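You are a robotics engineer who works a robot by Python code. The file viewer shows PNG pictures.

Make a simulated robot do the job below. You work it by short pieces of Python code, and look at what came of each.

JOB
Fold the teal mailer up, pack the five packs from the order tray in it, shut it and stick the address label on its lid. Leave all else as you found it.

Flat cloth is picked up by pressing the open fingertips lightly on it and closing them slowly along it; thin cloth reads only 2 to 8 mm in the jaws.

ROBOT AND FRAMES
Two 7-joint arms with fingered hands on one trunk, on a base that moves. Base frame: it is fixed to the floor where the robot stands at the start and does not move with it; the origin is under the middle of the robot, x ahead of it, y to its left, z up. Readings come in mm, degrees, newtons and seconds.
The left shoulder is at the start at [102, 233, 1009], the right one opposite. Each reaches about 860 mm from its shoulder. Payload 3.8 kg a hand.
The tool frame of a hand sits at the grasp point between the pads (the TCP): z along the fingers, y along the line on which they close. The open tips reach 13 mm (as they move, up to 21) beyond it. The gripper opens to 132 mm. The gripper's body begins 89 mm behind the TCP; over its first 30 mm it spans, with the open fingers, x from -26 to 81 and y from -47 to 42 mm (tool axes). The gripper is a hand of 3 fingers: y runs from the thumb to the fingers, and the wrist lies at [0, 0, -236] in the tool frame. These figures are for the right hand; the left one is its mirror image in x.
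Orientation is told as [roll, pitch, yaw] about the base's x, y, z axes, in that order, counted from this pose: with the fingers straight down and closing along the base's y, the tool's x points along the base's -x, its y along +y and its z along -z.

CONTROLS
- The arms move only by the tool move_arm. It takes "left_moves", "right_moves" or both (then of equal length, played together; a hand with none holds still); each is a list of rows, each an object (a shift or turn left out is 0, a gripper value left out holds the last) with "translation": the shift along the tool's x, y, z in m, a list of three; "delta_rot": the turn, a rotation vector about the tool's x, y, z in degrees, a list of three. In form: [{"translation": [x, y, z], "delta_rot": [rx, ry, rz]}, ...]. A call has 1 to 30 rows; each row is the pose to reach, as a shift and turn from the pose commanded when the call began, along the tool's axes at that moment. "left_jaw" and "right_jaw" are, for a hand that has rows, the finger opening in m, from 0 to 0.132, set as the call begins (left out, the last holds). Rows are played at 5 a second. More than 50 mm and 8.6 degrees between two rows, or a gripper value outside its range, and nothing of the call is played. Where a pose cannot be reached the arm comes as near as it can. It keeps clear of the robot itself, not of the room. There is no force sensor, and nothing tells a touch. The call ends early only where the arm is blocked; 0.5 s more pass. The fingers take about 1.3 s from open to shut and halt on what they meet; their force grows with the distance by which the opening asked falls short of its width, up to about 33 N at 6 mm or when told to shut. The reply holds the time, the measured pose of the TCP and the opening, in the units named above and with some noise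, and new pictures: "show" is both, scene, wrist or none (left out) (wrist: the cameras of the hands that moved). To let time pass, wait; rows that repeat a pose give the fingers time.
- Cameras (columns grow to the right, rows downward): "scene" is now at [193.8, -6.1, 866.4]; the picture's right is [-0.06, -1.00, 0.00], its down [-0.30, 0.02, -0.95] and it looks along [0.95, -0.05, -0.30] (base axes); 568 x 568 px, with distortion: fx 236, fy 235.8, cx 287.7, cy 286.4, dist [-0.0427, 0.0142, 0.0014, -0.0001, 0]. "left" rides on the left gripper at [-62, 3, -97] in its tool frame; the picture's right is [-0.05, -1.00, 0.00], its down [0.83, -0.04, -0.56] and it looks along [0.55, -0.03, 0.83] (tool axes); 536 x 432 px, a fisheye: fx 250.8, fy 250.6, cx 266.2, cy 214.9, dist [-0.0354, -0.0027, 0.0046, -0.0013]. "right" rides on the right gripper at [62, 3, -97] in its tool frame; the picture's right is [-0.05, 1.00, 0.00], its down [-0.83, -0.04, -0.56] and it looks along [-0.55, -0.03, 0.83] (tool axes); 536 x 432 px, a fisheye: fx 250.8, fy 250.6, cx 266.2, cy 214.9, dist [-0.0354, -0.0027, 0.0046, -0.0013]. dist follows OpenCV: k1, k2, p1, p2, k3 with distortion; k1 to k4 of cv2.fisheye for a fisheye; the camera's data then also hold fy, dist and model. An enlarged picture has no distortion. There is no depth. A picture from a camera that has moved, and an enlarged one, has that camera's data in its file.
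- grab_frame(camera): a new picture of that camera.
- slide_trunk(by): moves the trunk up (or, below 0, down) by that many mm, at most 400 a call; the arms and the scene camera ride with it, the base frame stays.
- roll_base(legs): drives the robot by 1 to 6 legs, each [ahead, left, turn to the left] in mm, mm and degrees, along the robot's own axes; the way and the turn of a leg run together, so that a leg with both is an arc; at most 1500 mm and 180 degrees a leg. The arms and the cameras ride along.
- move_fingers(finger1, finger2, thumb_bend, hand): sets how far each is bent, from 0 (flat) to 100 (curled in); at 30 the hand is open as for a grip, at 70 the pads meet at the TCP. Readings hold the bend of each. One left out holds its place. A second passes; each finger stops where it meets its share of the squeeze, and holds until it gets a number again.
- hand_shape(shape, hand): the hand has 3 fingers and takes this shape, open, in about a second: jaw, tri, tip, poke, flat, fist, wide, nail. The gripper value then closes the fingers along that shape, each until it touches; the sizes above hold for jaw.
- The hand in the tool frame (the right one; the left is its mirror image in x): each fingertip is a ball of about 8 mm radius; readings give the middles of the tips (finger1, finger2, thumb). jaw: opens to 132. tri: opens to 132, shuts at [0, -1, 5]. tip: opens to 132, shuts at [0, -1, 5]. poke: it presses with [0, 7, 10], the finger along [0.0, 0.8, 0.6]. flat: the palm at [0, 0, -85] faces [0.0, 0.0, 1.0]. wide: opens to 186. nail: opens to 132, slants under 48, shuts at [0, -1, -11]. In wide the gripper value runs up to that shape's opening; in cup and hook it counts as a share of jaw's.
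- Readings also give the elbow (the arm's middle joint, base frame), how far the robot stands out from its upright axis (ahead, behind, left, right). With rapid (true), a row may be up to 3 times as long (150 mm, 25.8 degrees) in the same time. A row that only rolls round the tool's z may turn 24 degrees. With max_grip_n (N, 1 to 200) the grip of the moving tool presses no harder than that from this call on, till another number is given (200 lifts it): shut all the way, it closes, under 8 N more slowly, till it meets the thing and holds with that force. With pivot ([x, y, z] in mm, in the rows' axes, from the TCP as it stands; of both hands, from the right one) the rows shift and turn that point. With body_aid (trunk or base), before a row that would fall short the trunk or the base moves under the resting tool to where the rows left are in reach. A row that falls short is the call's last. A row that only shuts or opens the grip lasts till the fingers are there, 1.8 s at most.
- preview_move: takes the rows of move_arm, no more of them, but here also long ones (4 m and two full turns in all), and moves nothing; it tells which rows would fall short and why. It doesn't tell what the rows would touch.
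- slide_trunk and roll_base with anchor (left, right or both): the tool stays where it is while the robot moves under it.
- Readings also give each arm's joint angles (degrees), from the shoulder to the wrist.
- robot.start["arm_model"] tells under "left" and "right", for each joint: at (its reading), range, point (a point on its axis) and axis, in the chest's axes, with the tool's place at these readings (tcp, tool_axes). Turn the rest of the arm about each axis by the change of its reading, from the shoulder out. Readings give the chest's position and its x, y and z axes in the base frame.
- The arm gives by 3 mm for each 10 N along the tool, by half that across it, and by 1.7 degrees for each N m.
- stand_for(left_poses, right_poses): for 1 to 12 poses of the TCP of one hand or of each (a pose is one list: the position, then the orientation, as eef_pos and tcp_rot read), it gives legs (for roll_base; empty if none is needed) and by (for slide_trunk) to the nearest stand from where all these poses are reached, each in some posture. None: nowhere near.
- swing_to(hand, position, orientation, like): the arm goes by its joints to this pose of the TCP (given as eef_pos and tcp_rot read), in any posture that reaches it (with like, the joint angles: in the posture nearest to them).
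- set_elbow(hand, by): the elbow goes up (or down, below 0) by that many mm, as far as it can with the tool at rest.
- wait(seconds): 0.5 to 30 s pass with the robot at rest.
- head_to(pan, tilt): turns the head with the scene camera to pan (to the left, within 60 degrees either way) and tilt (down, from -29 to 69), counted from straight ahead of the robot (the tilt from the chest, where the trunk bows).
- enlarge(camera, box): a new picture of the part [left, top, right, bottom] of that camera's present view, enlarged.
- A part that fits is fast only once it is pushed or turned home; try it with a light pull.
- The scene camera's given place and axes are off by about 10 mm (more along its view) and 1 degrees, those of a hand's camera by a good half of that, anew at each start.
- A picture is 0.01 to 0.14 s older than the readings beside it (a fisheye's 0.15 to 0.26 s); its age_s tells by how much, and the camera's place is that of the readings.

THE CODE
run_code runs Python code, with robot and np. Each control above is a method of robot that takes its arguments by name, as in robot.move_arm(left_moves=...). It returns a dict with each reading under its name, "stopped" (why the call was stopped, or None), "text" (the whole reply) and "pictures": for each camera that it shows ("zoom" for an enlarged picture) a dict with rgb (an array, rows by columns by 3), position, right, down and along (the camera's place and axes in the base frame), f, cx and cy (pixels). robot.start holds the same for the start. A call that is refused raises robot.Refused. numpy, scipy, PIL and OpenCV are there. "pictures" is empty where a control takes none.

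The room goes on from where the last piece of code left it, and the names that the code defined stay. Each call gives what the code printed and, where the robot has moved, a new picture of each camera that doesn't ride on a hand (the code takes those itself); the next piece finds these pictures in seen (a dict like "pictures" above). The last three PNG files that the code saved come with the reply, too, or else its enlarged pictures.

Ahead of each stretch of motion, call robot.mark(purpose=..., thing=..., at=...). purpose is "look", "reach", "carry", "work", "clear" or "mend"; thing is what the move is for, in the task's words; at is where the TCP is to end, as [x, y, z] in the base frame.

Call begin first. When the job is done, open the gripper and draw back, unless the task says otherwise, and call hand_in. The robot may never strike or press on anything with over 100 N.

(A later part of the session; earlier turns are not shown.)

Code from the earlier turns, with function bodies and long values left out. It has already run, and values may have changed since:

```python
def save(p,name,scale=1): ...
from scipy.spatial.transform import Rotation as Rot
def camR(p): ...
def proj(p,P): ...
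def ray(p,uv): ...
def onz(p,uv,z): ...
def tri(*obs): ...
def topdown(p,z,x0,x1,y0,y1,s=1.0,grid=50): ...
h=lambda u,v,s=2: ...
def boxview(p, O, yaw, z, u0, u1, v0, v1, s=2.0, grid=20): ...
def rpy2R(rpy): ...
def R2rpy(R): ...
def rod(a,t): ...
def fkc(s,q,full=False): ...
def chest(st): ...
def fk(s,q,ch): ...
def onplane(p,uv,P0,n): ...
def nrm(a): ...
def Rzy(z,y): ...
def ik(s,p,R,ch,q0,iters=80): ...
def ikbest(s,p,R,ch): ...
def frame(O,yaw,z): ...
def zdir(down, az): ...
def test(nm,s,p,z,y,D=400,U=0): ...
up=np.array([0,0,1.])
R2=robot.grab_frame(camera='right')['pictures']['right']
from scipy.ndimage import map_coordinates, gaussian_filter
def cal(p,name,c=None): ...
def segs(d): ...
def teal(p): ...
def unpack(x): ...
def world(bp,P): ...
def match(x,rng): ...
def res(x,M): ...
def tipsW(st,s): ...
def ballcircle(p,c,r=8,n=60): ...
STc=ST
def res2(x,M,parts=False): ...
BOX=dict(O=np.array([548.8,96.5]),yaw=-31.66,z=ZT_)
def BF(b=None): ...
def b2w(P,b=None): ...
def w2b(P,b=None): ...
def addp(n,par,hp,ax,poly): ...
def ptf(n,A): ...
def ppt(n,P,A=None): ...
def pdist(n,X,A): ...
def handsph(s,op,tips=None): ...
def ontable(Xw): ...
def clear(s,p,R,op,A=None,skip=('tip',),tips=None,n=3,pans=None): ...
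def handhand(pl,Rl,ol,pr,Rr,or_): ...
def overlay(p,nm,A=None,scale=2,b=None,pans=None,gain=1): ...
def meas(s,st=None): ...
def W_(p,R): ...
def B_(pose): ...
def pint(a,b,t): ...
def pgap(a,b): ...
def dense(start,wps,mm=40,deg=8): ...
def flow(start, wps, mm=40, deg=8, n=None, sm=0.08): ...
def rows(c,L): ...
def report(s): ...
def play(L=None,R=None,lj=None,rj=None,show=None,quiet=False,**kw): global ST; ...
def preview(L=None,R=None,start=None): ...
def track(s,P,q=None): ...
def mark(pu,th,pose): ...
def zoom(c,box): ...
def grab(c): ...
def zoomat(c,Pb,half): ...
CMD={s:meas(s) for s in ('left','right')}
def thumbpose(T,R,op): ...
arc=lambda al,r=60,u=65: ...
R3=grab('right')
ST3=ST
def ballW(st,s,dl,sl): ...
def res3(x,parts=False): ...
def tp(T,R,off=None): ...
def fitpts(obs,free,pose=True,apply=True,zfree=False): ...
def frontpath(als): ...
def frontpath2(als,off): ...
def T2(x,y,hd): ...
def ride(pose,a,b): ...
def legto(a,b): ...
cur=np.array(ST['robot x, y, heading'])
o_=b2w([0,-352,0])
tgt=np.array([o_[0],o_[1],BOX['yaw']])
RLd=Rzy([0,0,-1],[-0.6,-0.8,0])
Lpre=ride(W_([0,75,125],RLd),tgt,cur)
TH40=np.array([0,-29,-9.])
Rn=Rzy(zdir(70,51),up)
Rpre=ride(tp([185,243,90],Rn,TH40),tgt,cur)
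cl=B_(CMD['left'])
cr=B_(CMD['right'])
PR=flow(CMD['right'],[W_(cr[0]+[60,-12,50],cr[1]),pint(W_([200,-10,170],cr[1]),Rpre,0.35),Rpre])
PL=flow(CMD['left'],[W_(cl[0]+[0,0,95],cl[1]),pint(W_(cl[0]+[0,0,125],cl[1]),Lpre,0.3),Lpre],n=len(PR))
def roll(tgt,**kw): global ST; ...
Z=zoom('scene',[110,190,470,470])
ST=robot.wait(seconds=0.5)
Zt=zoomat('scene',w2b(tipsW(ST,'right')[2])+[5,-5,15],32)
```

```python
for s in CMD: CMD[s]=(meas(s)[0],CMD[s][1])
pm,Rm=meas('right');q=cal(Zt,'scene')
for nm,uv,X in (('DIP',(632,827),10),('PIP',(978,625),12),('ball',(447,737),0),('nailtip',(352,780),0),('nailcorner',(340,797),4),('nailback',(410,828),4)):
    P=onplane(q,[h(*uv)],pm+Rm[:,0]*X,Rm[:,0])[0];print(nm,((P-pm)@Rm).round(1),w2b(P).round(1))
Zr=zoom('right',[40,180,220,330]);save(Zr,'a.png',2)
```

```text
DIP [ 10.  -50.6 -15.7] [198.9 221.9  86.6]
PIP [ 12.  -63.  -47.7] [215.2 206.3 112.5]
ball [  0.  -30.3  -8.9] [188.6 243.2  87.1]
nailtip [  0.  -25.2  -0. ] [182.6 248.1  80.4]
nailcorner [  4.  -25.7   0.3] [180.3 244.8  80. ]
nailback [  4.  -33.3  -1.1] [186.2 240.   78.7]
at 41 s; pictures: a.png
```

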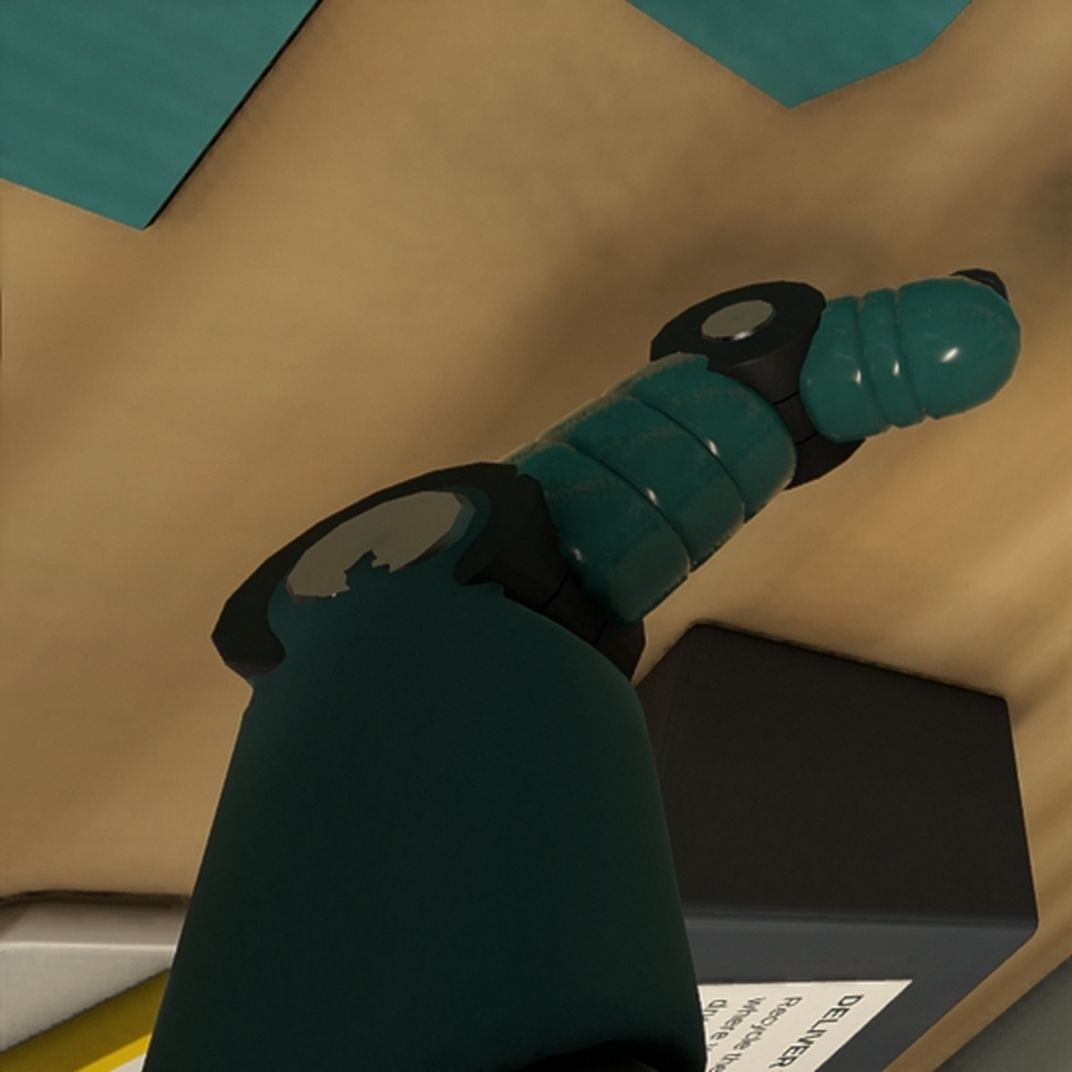

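```python
def toolpts(pic,st,s,L):
    pm,Rm=meas(s,st);q=cal(pic,s)
    for nm,uv,X in L:
        P=onplane(q,[h(*uv)],pm+Rm[:,0]*X,Rm[:,0])[0];print(' ',nm,((P-pm)@Rm).round(1),end='')
    print('  rep',st[s+'_fingertips'])
toolpts(R3,ST3,'right',[('tDIP',(250,440),10),('tPIP',(128,550),12),('tball',(344,430),0),('fDIP',(792,355),22),('fPIP',(928,457),23),('fball',(686,366),12)])
toolpts(grab('right'),ST,'right',[('tDIP',(258,437),10),('tPIP',(140,541),12),('tball',(370,451),0),('tnail',(392,409),0),('fDIP',(772,363),22),('fPIP',(931,459),23),('fball',(648,384),12)])
toolpts(R2,STc,'right',[('tDIP',(190,437),10),('tPIP',(158,535),12),('tball',(228,418),0),('fDIP',(858,355),22),('fPIP',(906,454),23),('fball',(818,342),12)])
```

```text
tDIP [ 10.  -55.1 -18.2]  tPIP [ 12.  -65.3 -52.4]  tball [  0.  -41.6  -0.9]  fDIP [ 22.   48.9 -18.6]  fPIP [ 23.   56.3 -51.4]  fball [12.  33.8 -2.6]  rep [[11.6, 36.5, -3.0], [-11.6, 36.8, -3.7], [0.3, -38.9, -3.9]]
  tDIP [ 10.  -51.4 -14.9]  tPIP [ 12.  -61.6 -48. ]  tball [ -0.  -30.2  -7.4]  tnail [ -0.  -29.1   9.5]  fDIP [ 22.   46.7 -19. ]  fPIP [ 23.   60.2 -49.6]  fball [12.  27.2 -7. ]  rep [[11.3, 27.8, -11.3], [-11.6, 27.8, -10.9], [0.4, -29.5, -12.0]]
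  tDIP [ 10.  -69.8 -17.7]  tPIP [ 12.  -55.2 -49.9]  tball [  0.  -77.3   6.5]  fDIP [ 22.   65.9 -21.3]  fPIP [ 23.   54.1 -52. ]  fball [12.  74.4  6.2]  rep [[12.2, 74.5, 5.7], [-12.4, 74.1, 4.7], [0.2, -74.7, 4.6]]
at 41 s; pictures: none, as the robot has not moved
```

```python
NAIL=np.array([0,-42.9,10.3]);a_=zdir(0,51);E=np.array([155.5,269,0])
Rn=Rzy(zdir(62,51),up)
pL=np.array([0,75,17.0])
PR=flow(CMD['right'],[tp(E-12*a_+[0,0,30],Rn,NAIL),tp(E-8*a_+[0,0,8],Rn,NAIL)],mm=22,deg=4)+[tp(E-7*a_+[0,0,w],Rn,NAIL) for w in (3,0,-2)]
PL=flow(CMD['left'],[W_(pL+[0,0,8],RLd)],n=len(PR)-3)+[W_(pL+[0,0,w],RLd) for w in (2,-3,-7)]
print(len(PL),len(PR),track('right',PR))
mark('reach','teal mailer',PR[-1])
play(PL,PR,rj=60);print(ST['right_fingertips'])
Zt=zoomat('scene',E+[5,0,8],22);save(Zt,'a.png',2)
Zr=zoomat('right',E+[0,0,8],55);save(Zr,'b.png',2)
```

```text
6 6 (array([  58.,   28.,  -27.,   63., -124.,   74.,  153.]), np.float64(0.0), np.float64(11.7))
  left tcp [ 0.  74.7 15.5] off [ 0.  -0.3  5.5] rot off [-0.1 -0.3 -0.5] grip 127.5 q [83, 28, -81, 89, -102, 79, 41] tips [[-51.6, 25.3, 10.6], [-32.9, 10.4, 10.2], [43.0, 132.3, 10.8]]
  right tcp [135.2 285.5  29.7] off [-0.   0.1  2.5] rot off [-0.3 -0.  -0.1] grip 60.0 q [62, 32, -38, 62, -115, 68, 156] tips [[102.9, 296.0, 50.1], [117.5, 315.4, 50.2], [162.3, 262.5, 14.6]]
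[[12.3, 37.6, -3.2], [-12.0, 38.5, -2.9], [0.7, -38.4, -3.2]]
at 43 s; pictures: scene, a.png, b.png
```

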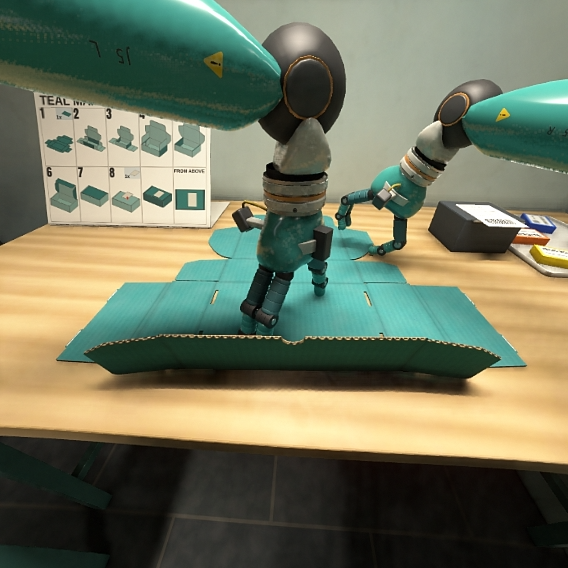

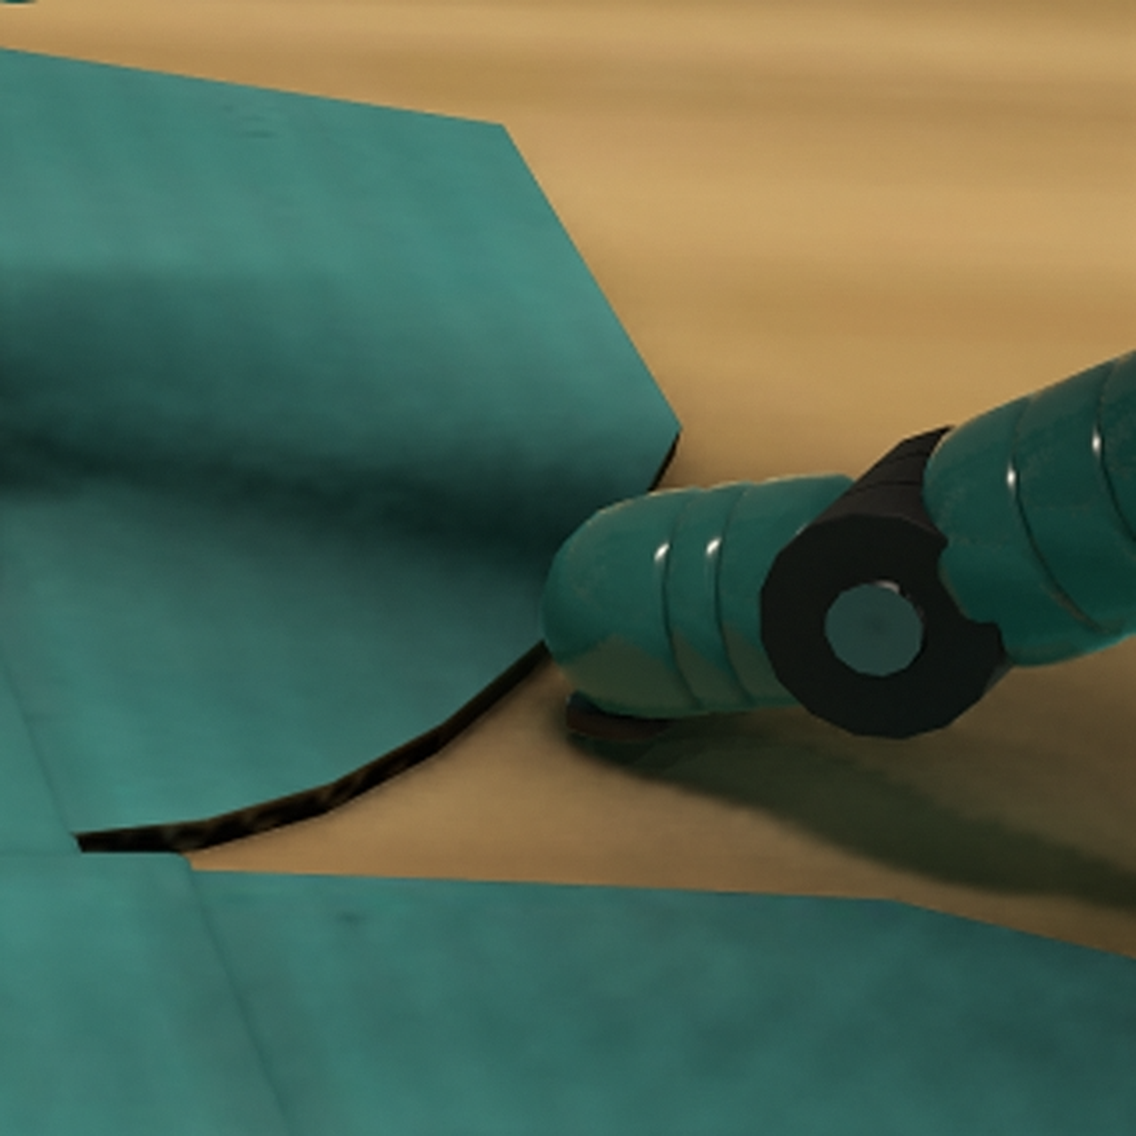

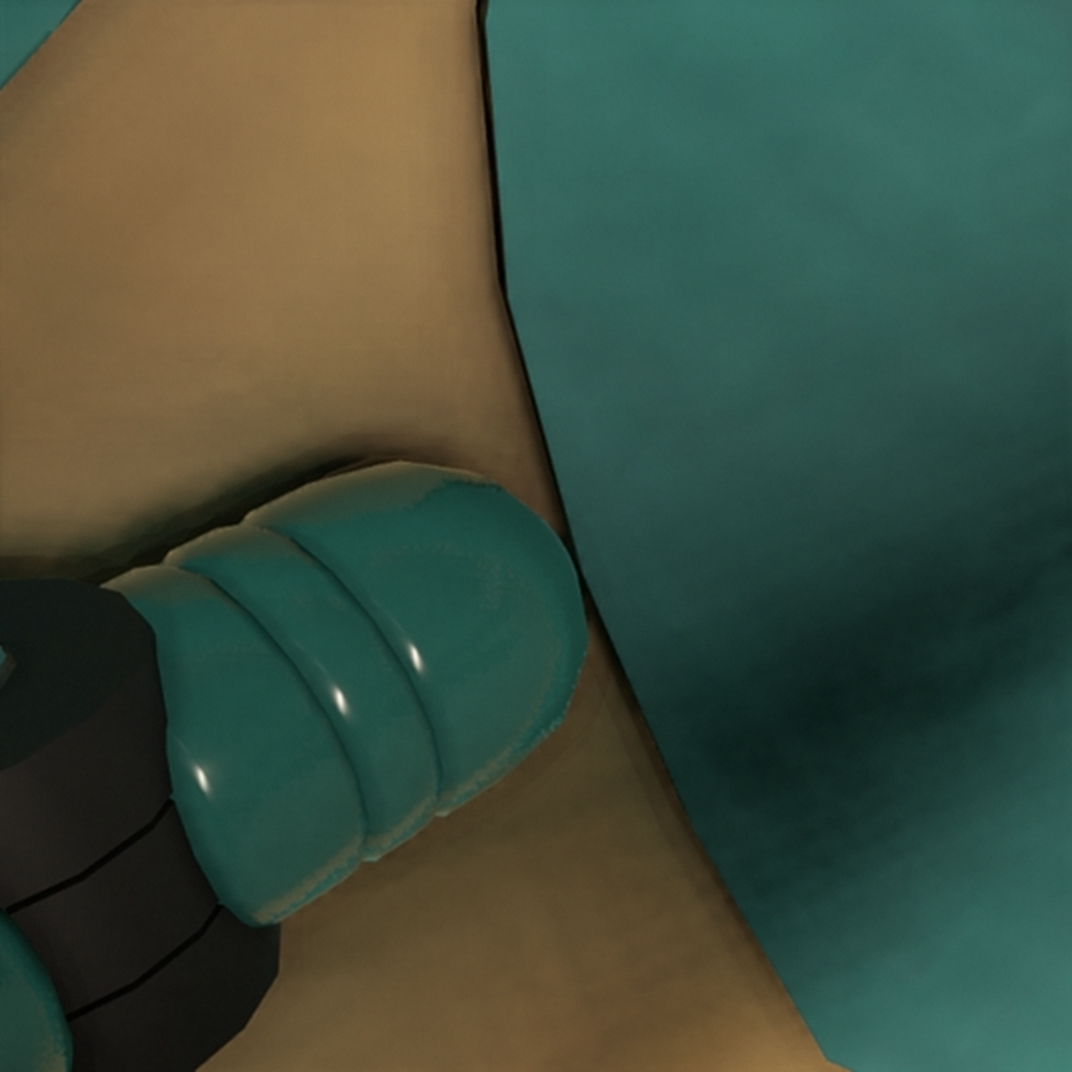

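```python
PR=[tp(E+s*a_+[0,0,-1.3],Rn,NAIL) for s in (-3,0,2,3.5)]
mark('work','teal mailer',PR[-1])
play(None,PR);print(ST['right_fingertips'])
Zt=zoomat('scene',E+[5,0,8],22);save(Zt,'a.png',2)
Zr=zoomat('right',E+[0,0,8],55);save(Zr,'b.png',2)
```

```text
right tcp [126.1 293.5  31.2] off [-1.   1.5  3.3] rot off [-0.2 -0.1 -0.1] grip 60.0 q [63, 31, -38, 59, -115, 68, 156] tips [[93.7, 304.0, 51.6], [108.3, 323.4, 51.7], [153.9, 270.0, 16.8]]
[[12.3, 37.6, -3.2], [-12.0, 38.5, -2.9], [0.6, -38.9, -4.2]]
at 45 s; pictures: scene, a.png, b.png
```

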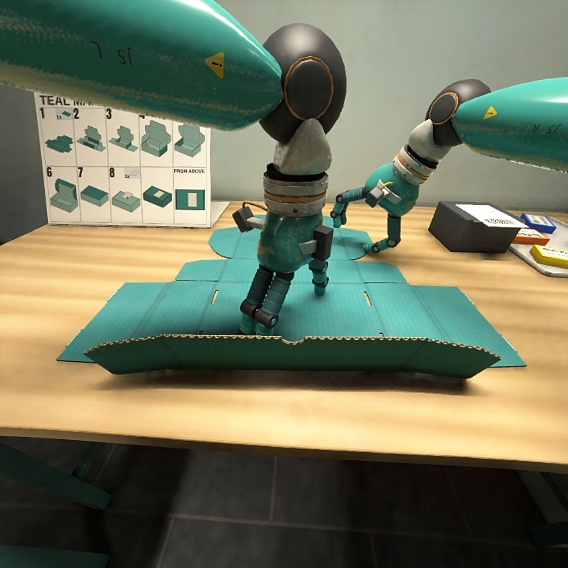

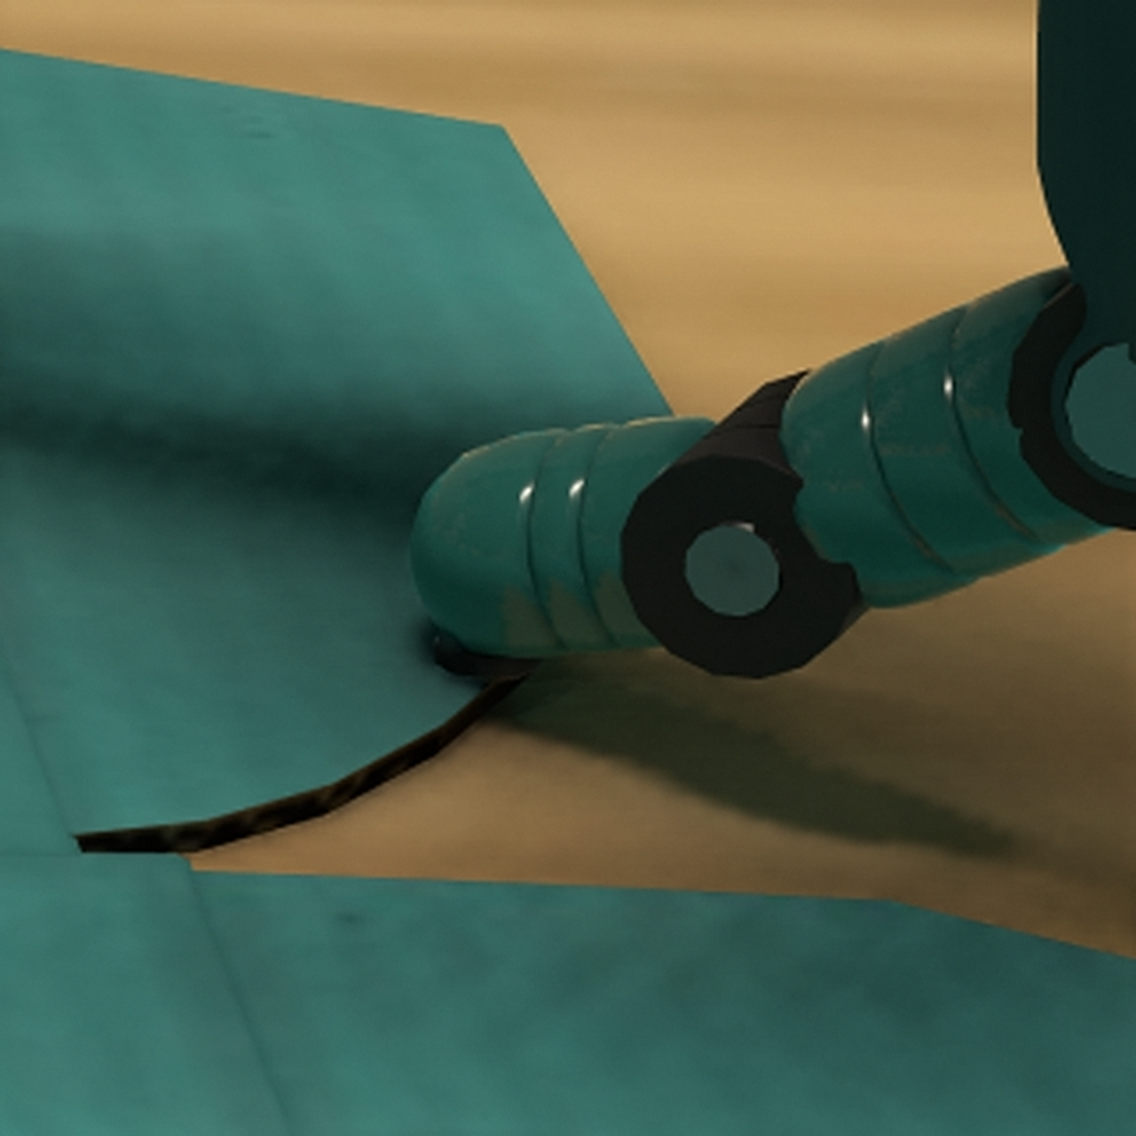

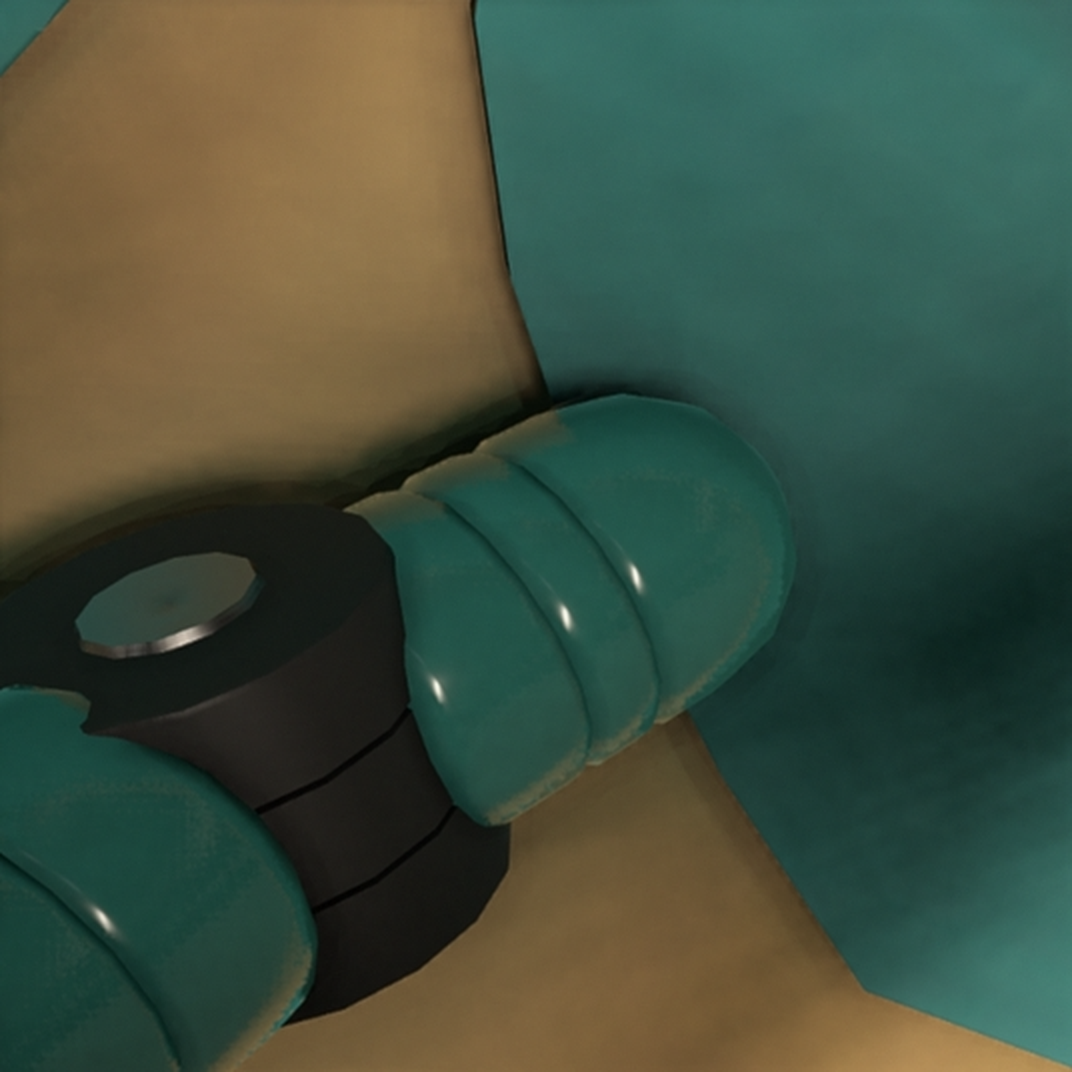

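```python
CMD['right']=(CMD['right'][0]+[0,0,2.5],CMD['right'][1]);CMD['left']=(CMD['left'][0]+[0,0,1.3],CMD['left'][1])
PR=[tp(E+s*a_+[0,0,w],Rn,NAIL) for s,w in ((-2,4),(-7,2),(-7,-2),(-6,-4))]
mark('mend','teal mailer',PR[-1])
play([W_(pL+[0,0,-9],RLd)],PR);print(ST['right_fingertips'])
Zt=zoomat('scene',E+[5,0,8],22);save(Zt,'a.png',2)
```

```text
left tcp [ 0.3 75.  15.1] off [ 0.3 -0.   7.1] rot off [-0.2 -0.2 -0.5] grip 125.7 q [83, 28, -81, 89, -102, 79, 41] tips [[-53.3, 25.0, 9.8], [-34.2, 10.5, 9.8], [43.7, 132.0, 10.5]]
  right tcp [135.9 286.1  26.1] off [1.4 0.1 0.9] rot off [-0.5 -0.3 -0.2] grip 59.9 q [62, 32, -38, 61, -115, 68, 156] tips [[103.4, 296.8, 46.3], [118.0, 316.2, 46.4], [163.7, 263.4, 12.1]]
[[12.3, 37.6, -3.2], [-12.0, 38.5, -2.9], [0.0, -38.3, -4.1]]
at 46 s; pictures: scene, a.png
```

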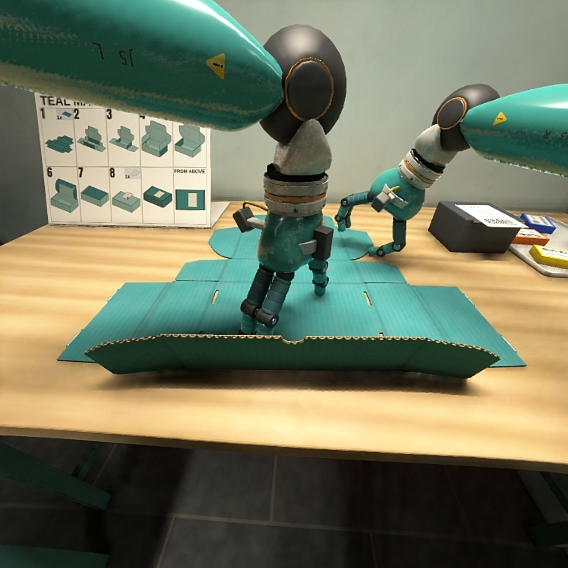

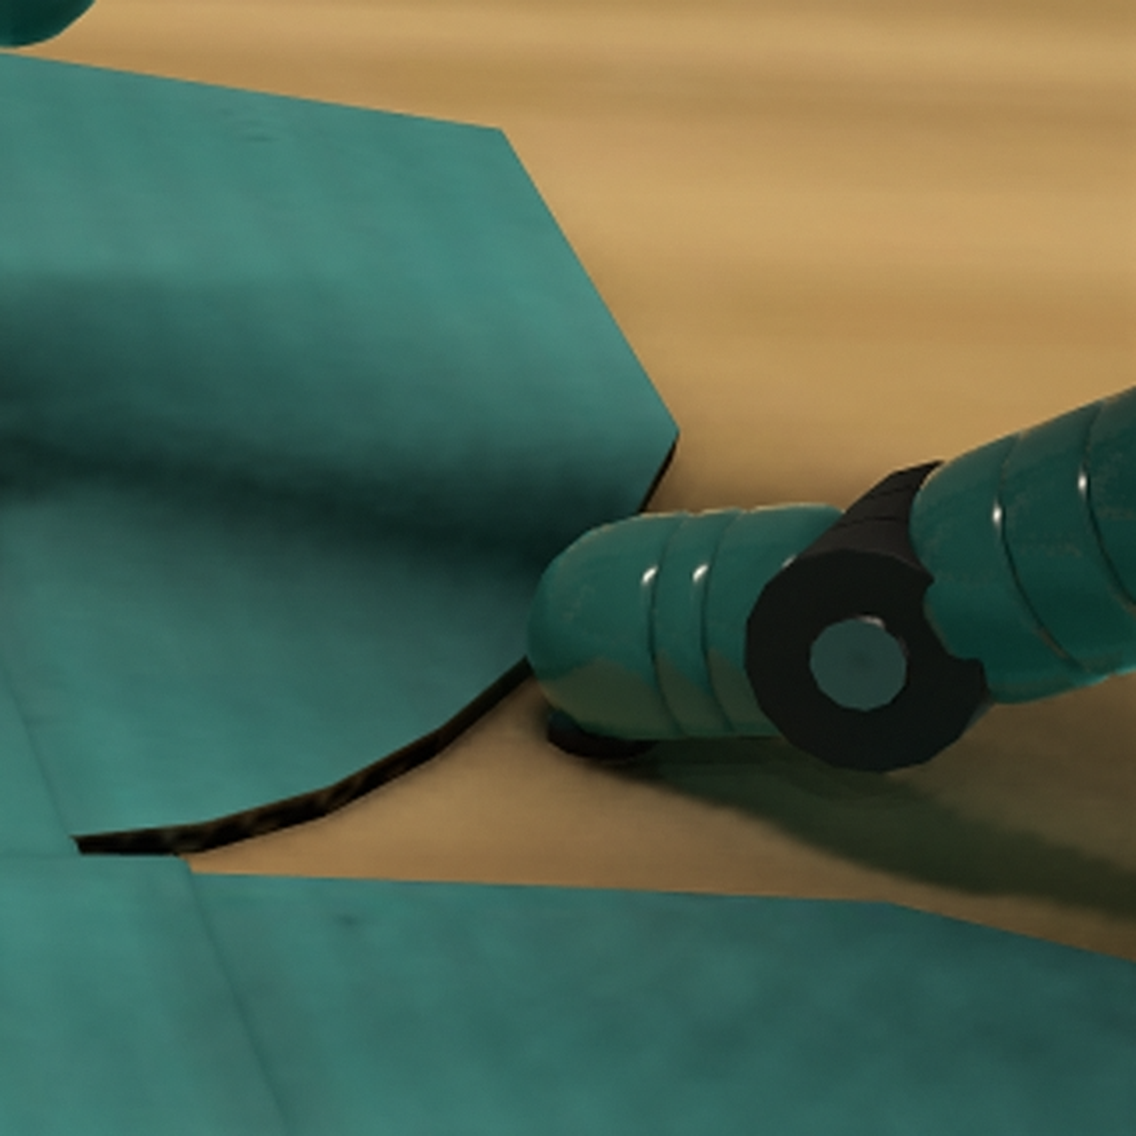

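```python
PR=[tp(E+s*a_+[0,0,w],Rn,NAIL) for s,w in ((-4,-5.5),(-1,-5.5),(1.5,-5.3),(3.5,-5))]
mark('work','teal mailer',PR[-1])
play(None,PR);print(ST['right_fingertips'])
Zt=zoomat('scene',E+[5,0,8],22);save(Zt,'a.png',2)
Zr=zoomat('right',E+[0,0,8],55);save(Zr,'b.png',2)
```

```text
right tcp [129.  291.5  26.8] off [ 1.9 -0.4  2.6] rot off [-0.6 -0.8 -0.3] grip 59.8 q [63, 31, -38, 59, -115, 68, 155] tips [[96.4, 302.3, 46.7], [111.1, 321.7, 46.9], [158.5, 267.4, 11.4]]
[[12.3, 37.6, -3.2], [-12.0, 38.5, -2.9], [0.0, -40.9, -3.6]]
at 47 s; pictures: scene, a.png, b.png
```

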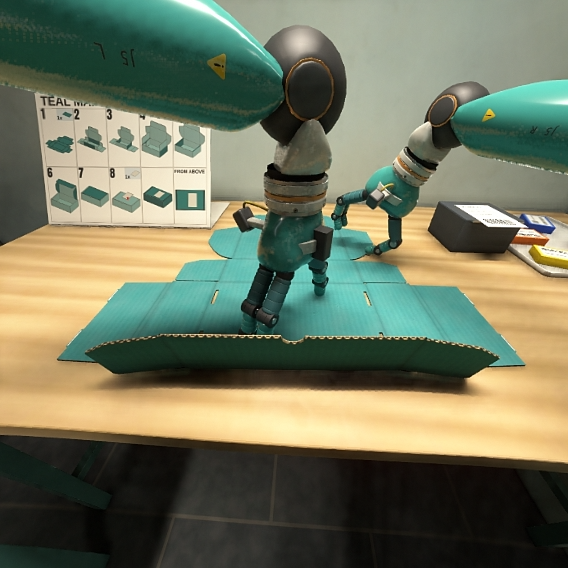

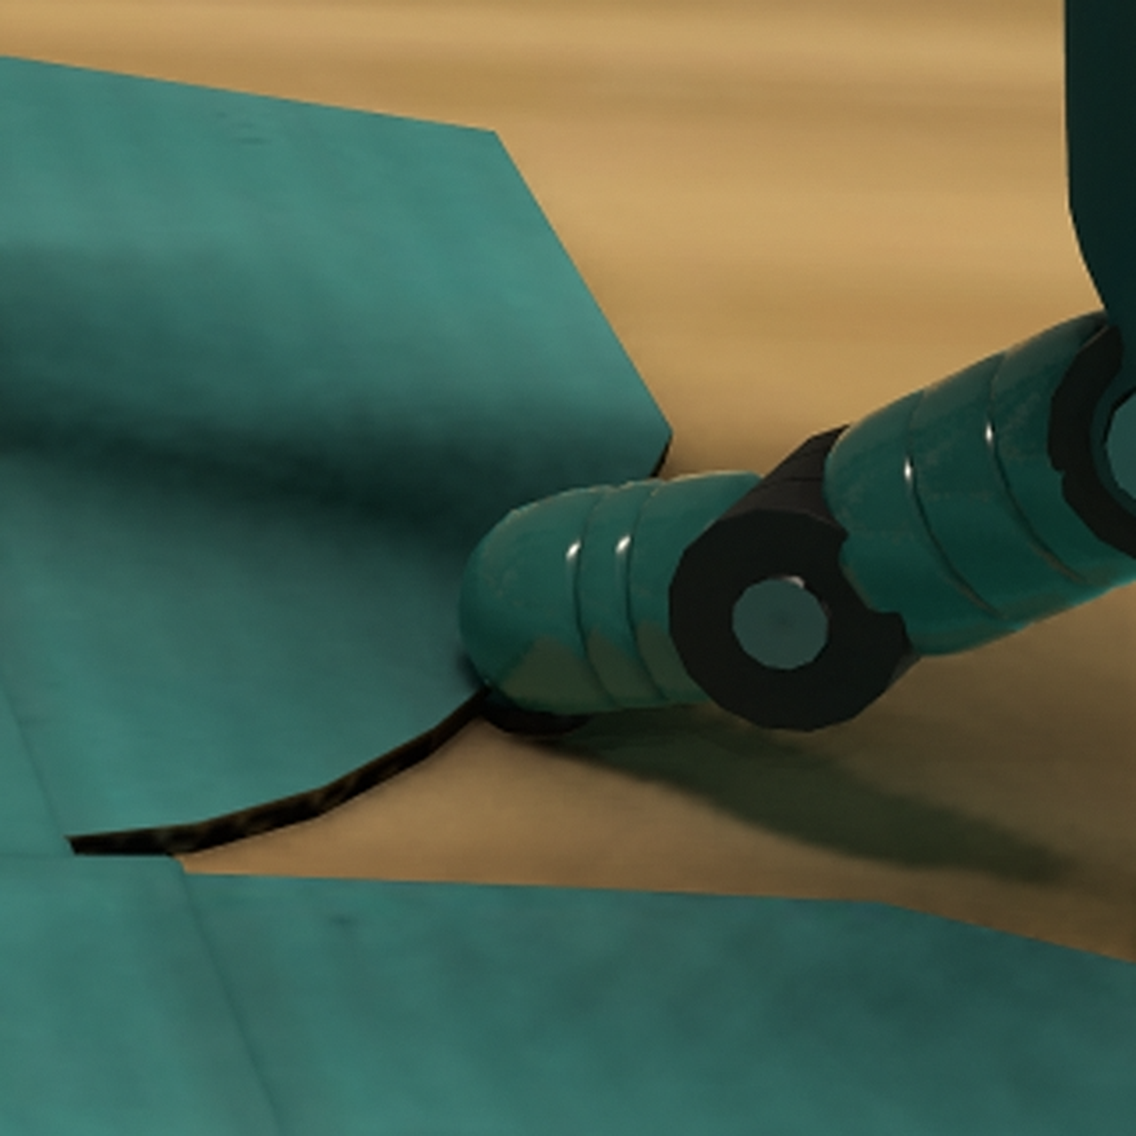

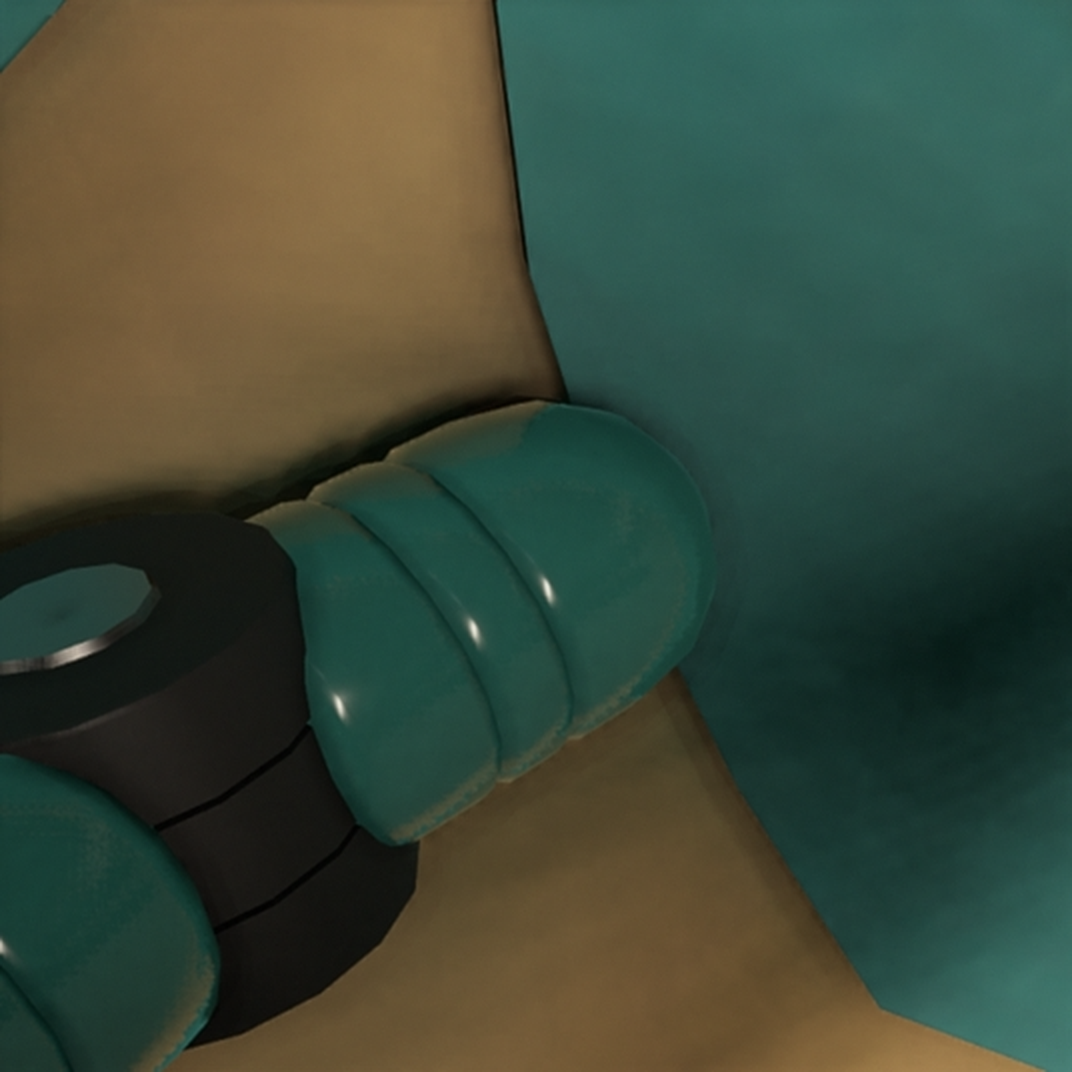

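```python
def edgepose(th,ff,dn,pre=3.5,az=51,dz=-3.0):
    A=dict(back=th,lid=0.25*th,flR=ff);P=ppt('flR',E+pre*a_,A)+[0,0,dz]
    return tp(P,Rzy(zdir(dn,az),up),NAIL)
PR=[edgepose(*x) for x in ((0.3,1,61),(1,3,59),(2.5,6,56),(4.5,10,52),(7,15,47))]
play(None,PR);print(ST['right_fingertips'])
Zt=zoomat('scene',E+[-10,0,25],40);save(Zt,'a.png',2)
overlay(grab('right'),'right',dict(back=7,lid=2,flR=15)).save('b.png')
```

```text
right tcp [132.6 282.6  56.8] off [-0.4 -1.7 -0.7] rot off [-0.1 -0.1  0. ] grip 60.2 q [53, 36, -31, 73, -111, 58, 153] tips [[105.1, 289.0, 84.7], [119.7, 308.4, 85.1], [157.5, 262.3, 33.9]]
[[12.3, 37.6, -3.2], [-12.0, 38.5, -2.9], [0.1, -39.2, -5.1]]
at 50 s; pictures: scene, a.png, b.png
```

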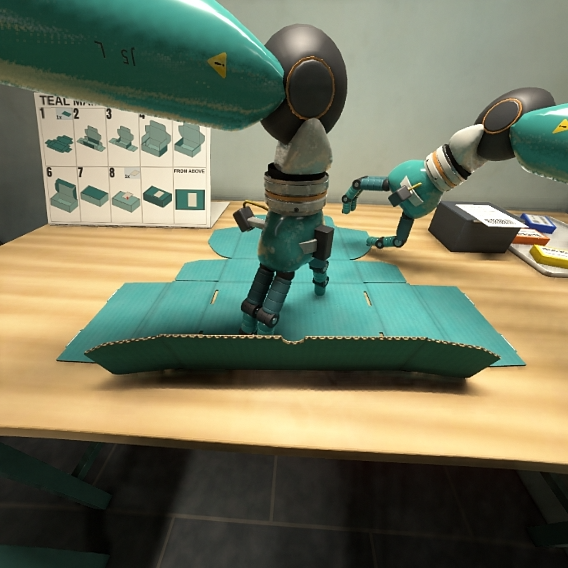

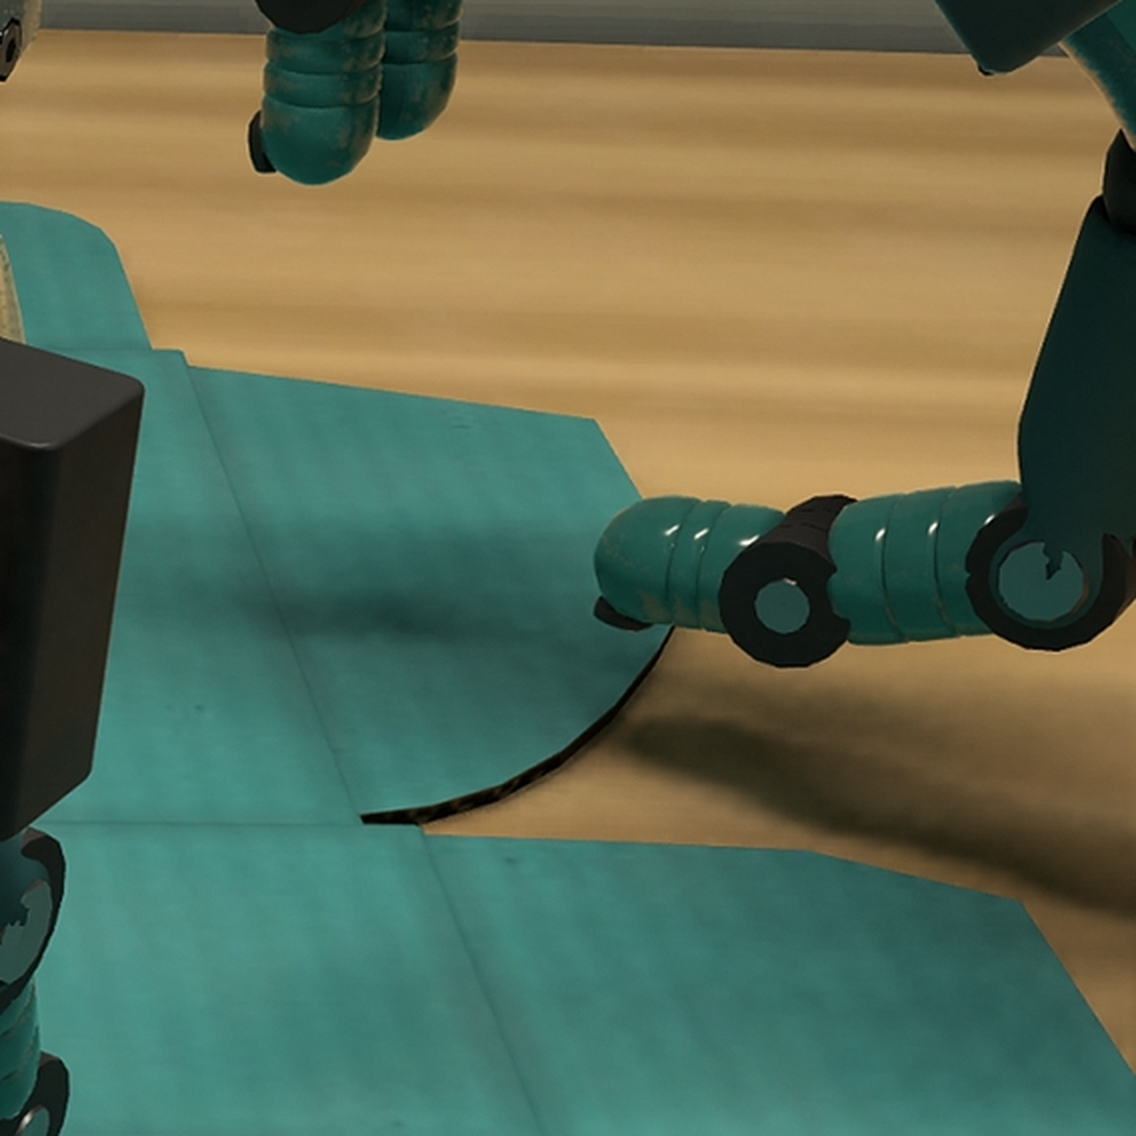

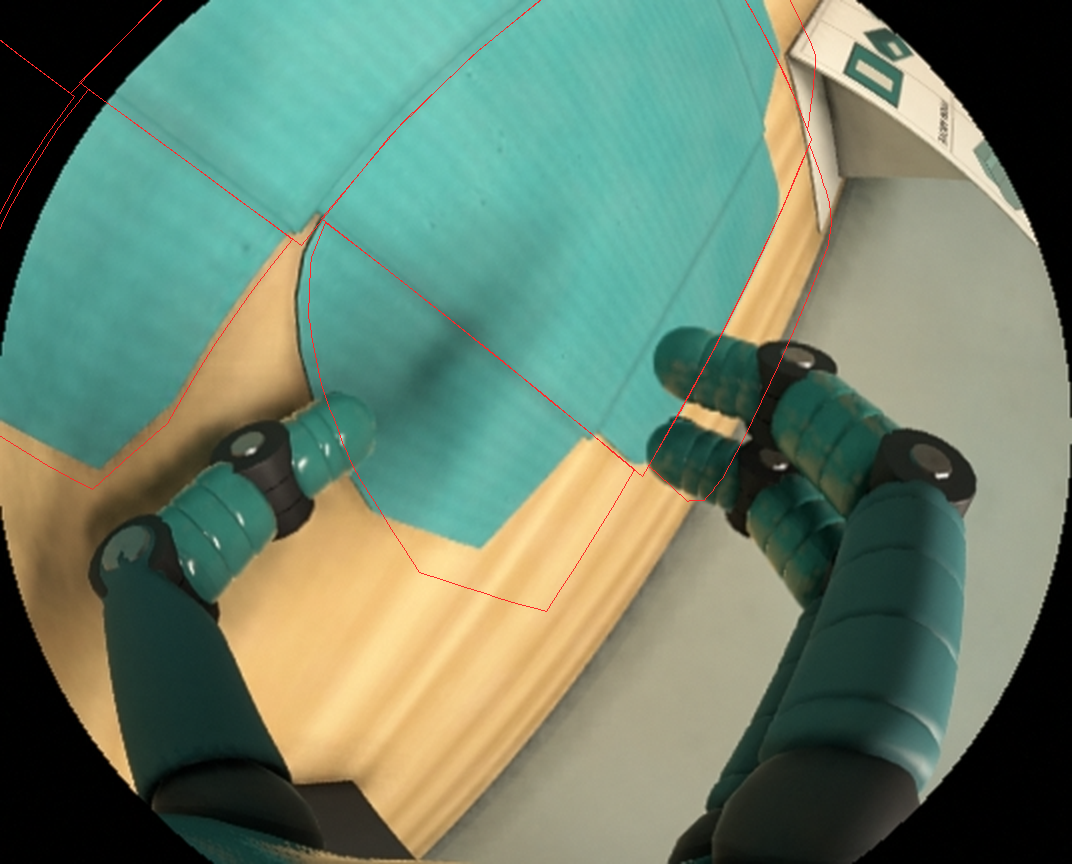

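```python
BOX['z']=796.4
def tableedge():
    Z=zoom('scene',[100,300,470,568]);q=cal(Z,'scene');im=Z['rgb'].astype(float);pts=[]
    for c in range(20,550,25):
        col=gaussian_filter(im[:,c-4:c+5,0].mean(1),1);g=np.diff(col);k=np.argmin(g[150:])+150;pts.append((c,k+.5))
    P=onz(q,pts,BOX['z']);return Z,P
Z,P=tableedge();Pb=w2b(P);print(Pb.round(1)[:,:2].tolist());save(Z,'a.png',2)
```

```text
[[-168.1, -71.4], [-152.0, -72.8], [-136.3, -73.7], [-120.9, -74.0], [-105.6, -74.4], [-129.4, 44.5], [-107.7, 44.8], [-59.6, -76.5], [-64.0, 44.5], [-42.3, 44.9], [-20.4, 45.2], [0.6, -79.4], [15.4, -80.2], [30.1, -81.0], [44.9, -81.4], [59.4, -82.2], [74.0, -82.5], [88.5, -83.4], [102.8, -84.2], [117.2, -84.5], [131.4, -85.3], [145.5, -86.1]]
at 50 s; pictures: a.png
```

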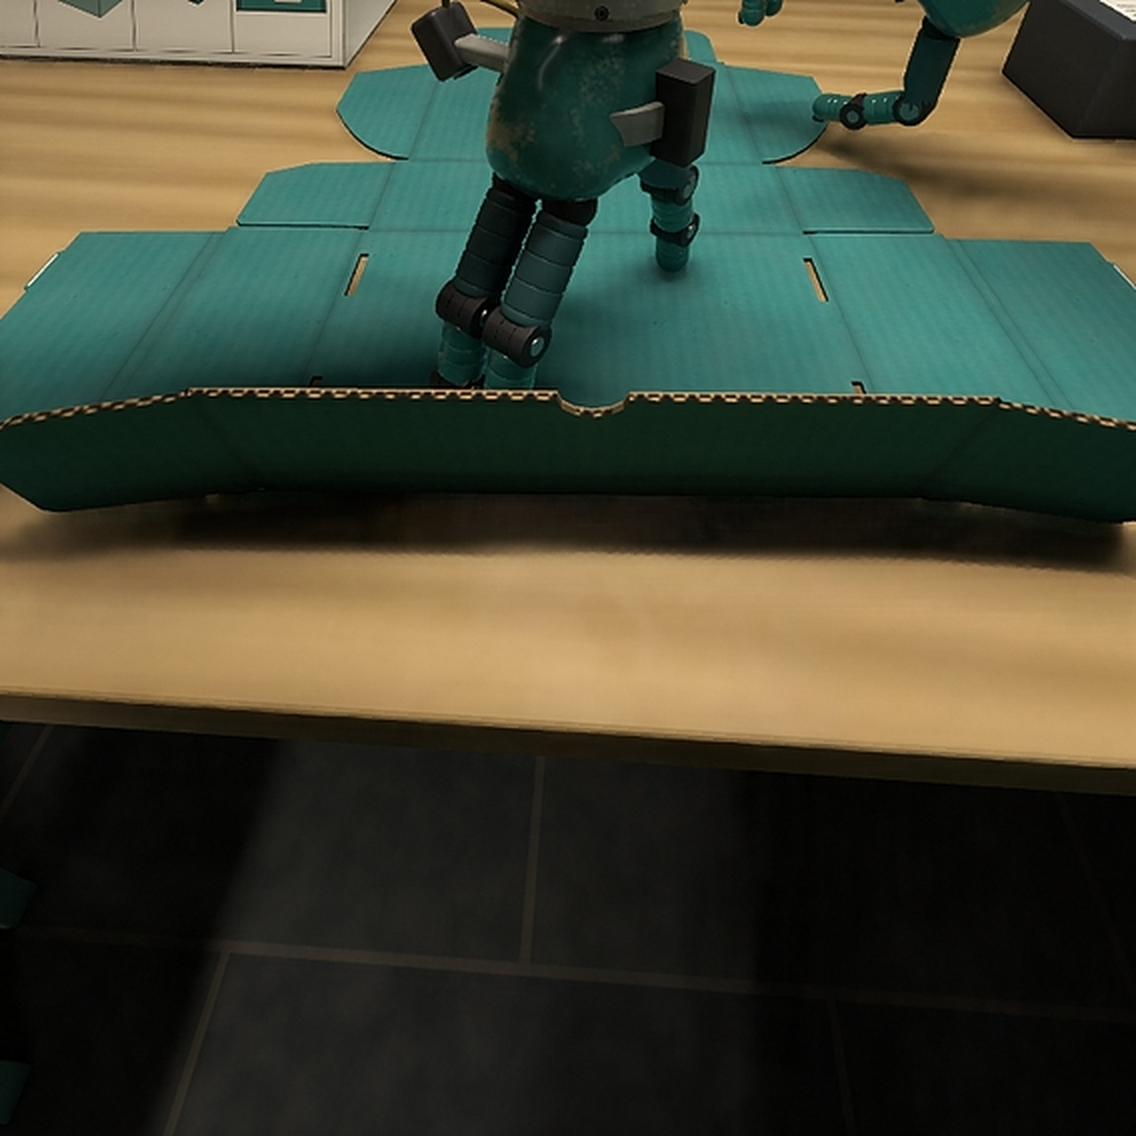

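```python
TE_P=b2w([0,-79.4,0]);TYAW=BOX['yaw']-2.6;TN=np.array([np.cos(np.radians(TYAW)),np.sin(np.radians(TYAW)),0])
def ontable(Xw): return (Xw-TE_P)@TN
newO=TE_P-40*TN;a=np.array([*BOX['O'],BOX['yaw']]);b=np.array([newO[0],newO[1],TYAW])
cur=np.array(ST['robot x, y, heading']);p,_=ride((np.array([cur[0],cur[1],0]),np.eye(3)),a,b);tgt=np.array([p[0],p[1],cur[2]-2.6]);print(TYAW,legto(cur,tgt))
mark('carry','teal mailer',ride(CMD['left'],cur,tgt))
roll(tgt)
BOX['O']=b[:2].copy();BOX['yaw']=b[2]
ST=robot.wait(seconds=0.5);report('left');report('right')
Z=zoom('scene',[50,170,540,500]);overlay(Z,'scene').save('a.png');overlay(grab('right'),'right').save('b.png')
```

```text
-20.33122558563994 [-119.6, 14.8, -2.6]
base [132.  221.  -20.4] stopped None
  left tcp [  4.9 -44.5  18.1] off [ 3.6 -3.9  9. ] rot off [ 0.2 -0.7 -0.7] grip 126.1 q [83, 28, -81, 90, -103, 78, 42] tips [[-51.9, -92.8, 13.5], [-32.9, -107.9, 12.4], [49.0, 8.9, 14.0]]
  right tcp [143.7 159.3  55.3] off [ 0.3 -3.4 -3.3] rot off [-0.2 -0.1 -0.1] grip 60.2 q [53, 36, -31, 73, -111, 58, 153] tips [[116.5, 167.0, 83.2], [132.0, 185.8, 83.6], [167.7, 137.8, 32.4]]
  left tcp [ 3.  75.4 20.3] off [ 3.4 -3.4 11.2] rot off [ 0.3 -0.4 -0.7] grip 126.0 q [83, 29, -81, 90, -102, 78, 42] tips [[-48.6, 27.0, 13.3], [-30.2, 12.6, 13.2], [48.5, 133.9, 16.7]]
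  right tcp [133.  285.6  59.5] off [ 0.7 -2.8  0.9] rot off [-0.1 -0.1 -0.1] grip 60.2 q [53, 36, -31, 73, -111, 58, 153] tips [[105.5, 292.0, 87.4], [120.1, 311.5, 87.8], [157.9, 265.3, 36.6]]
at 54 s; pictures: scene, a.png, b.png
```

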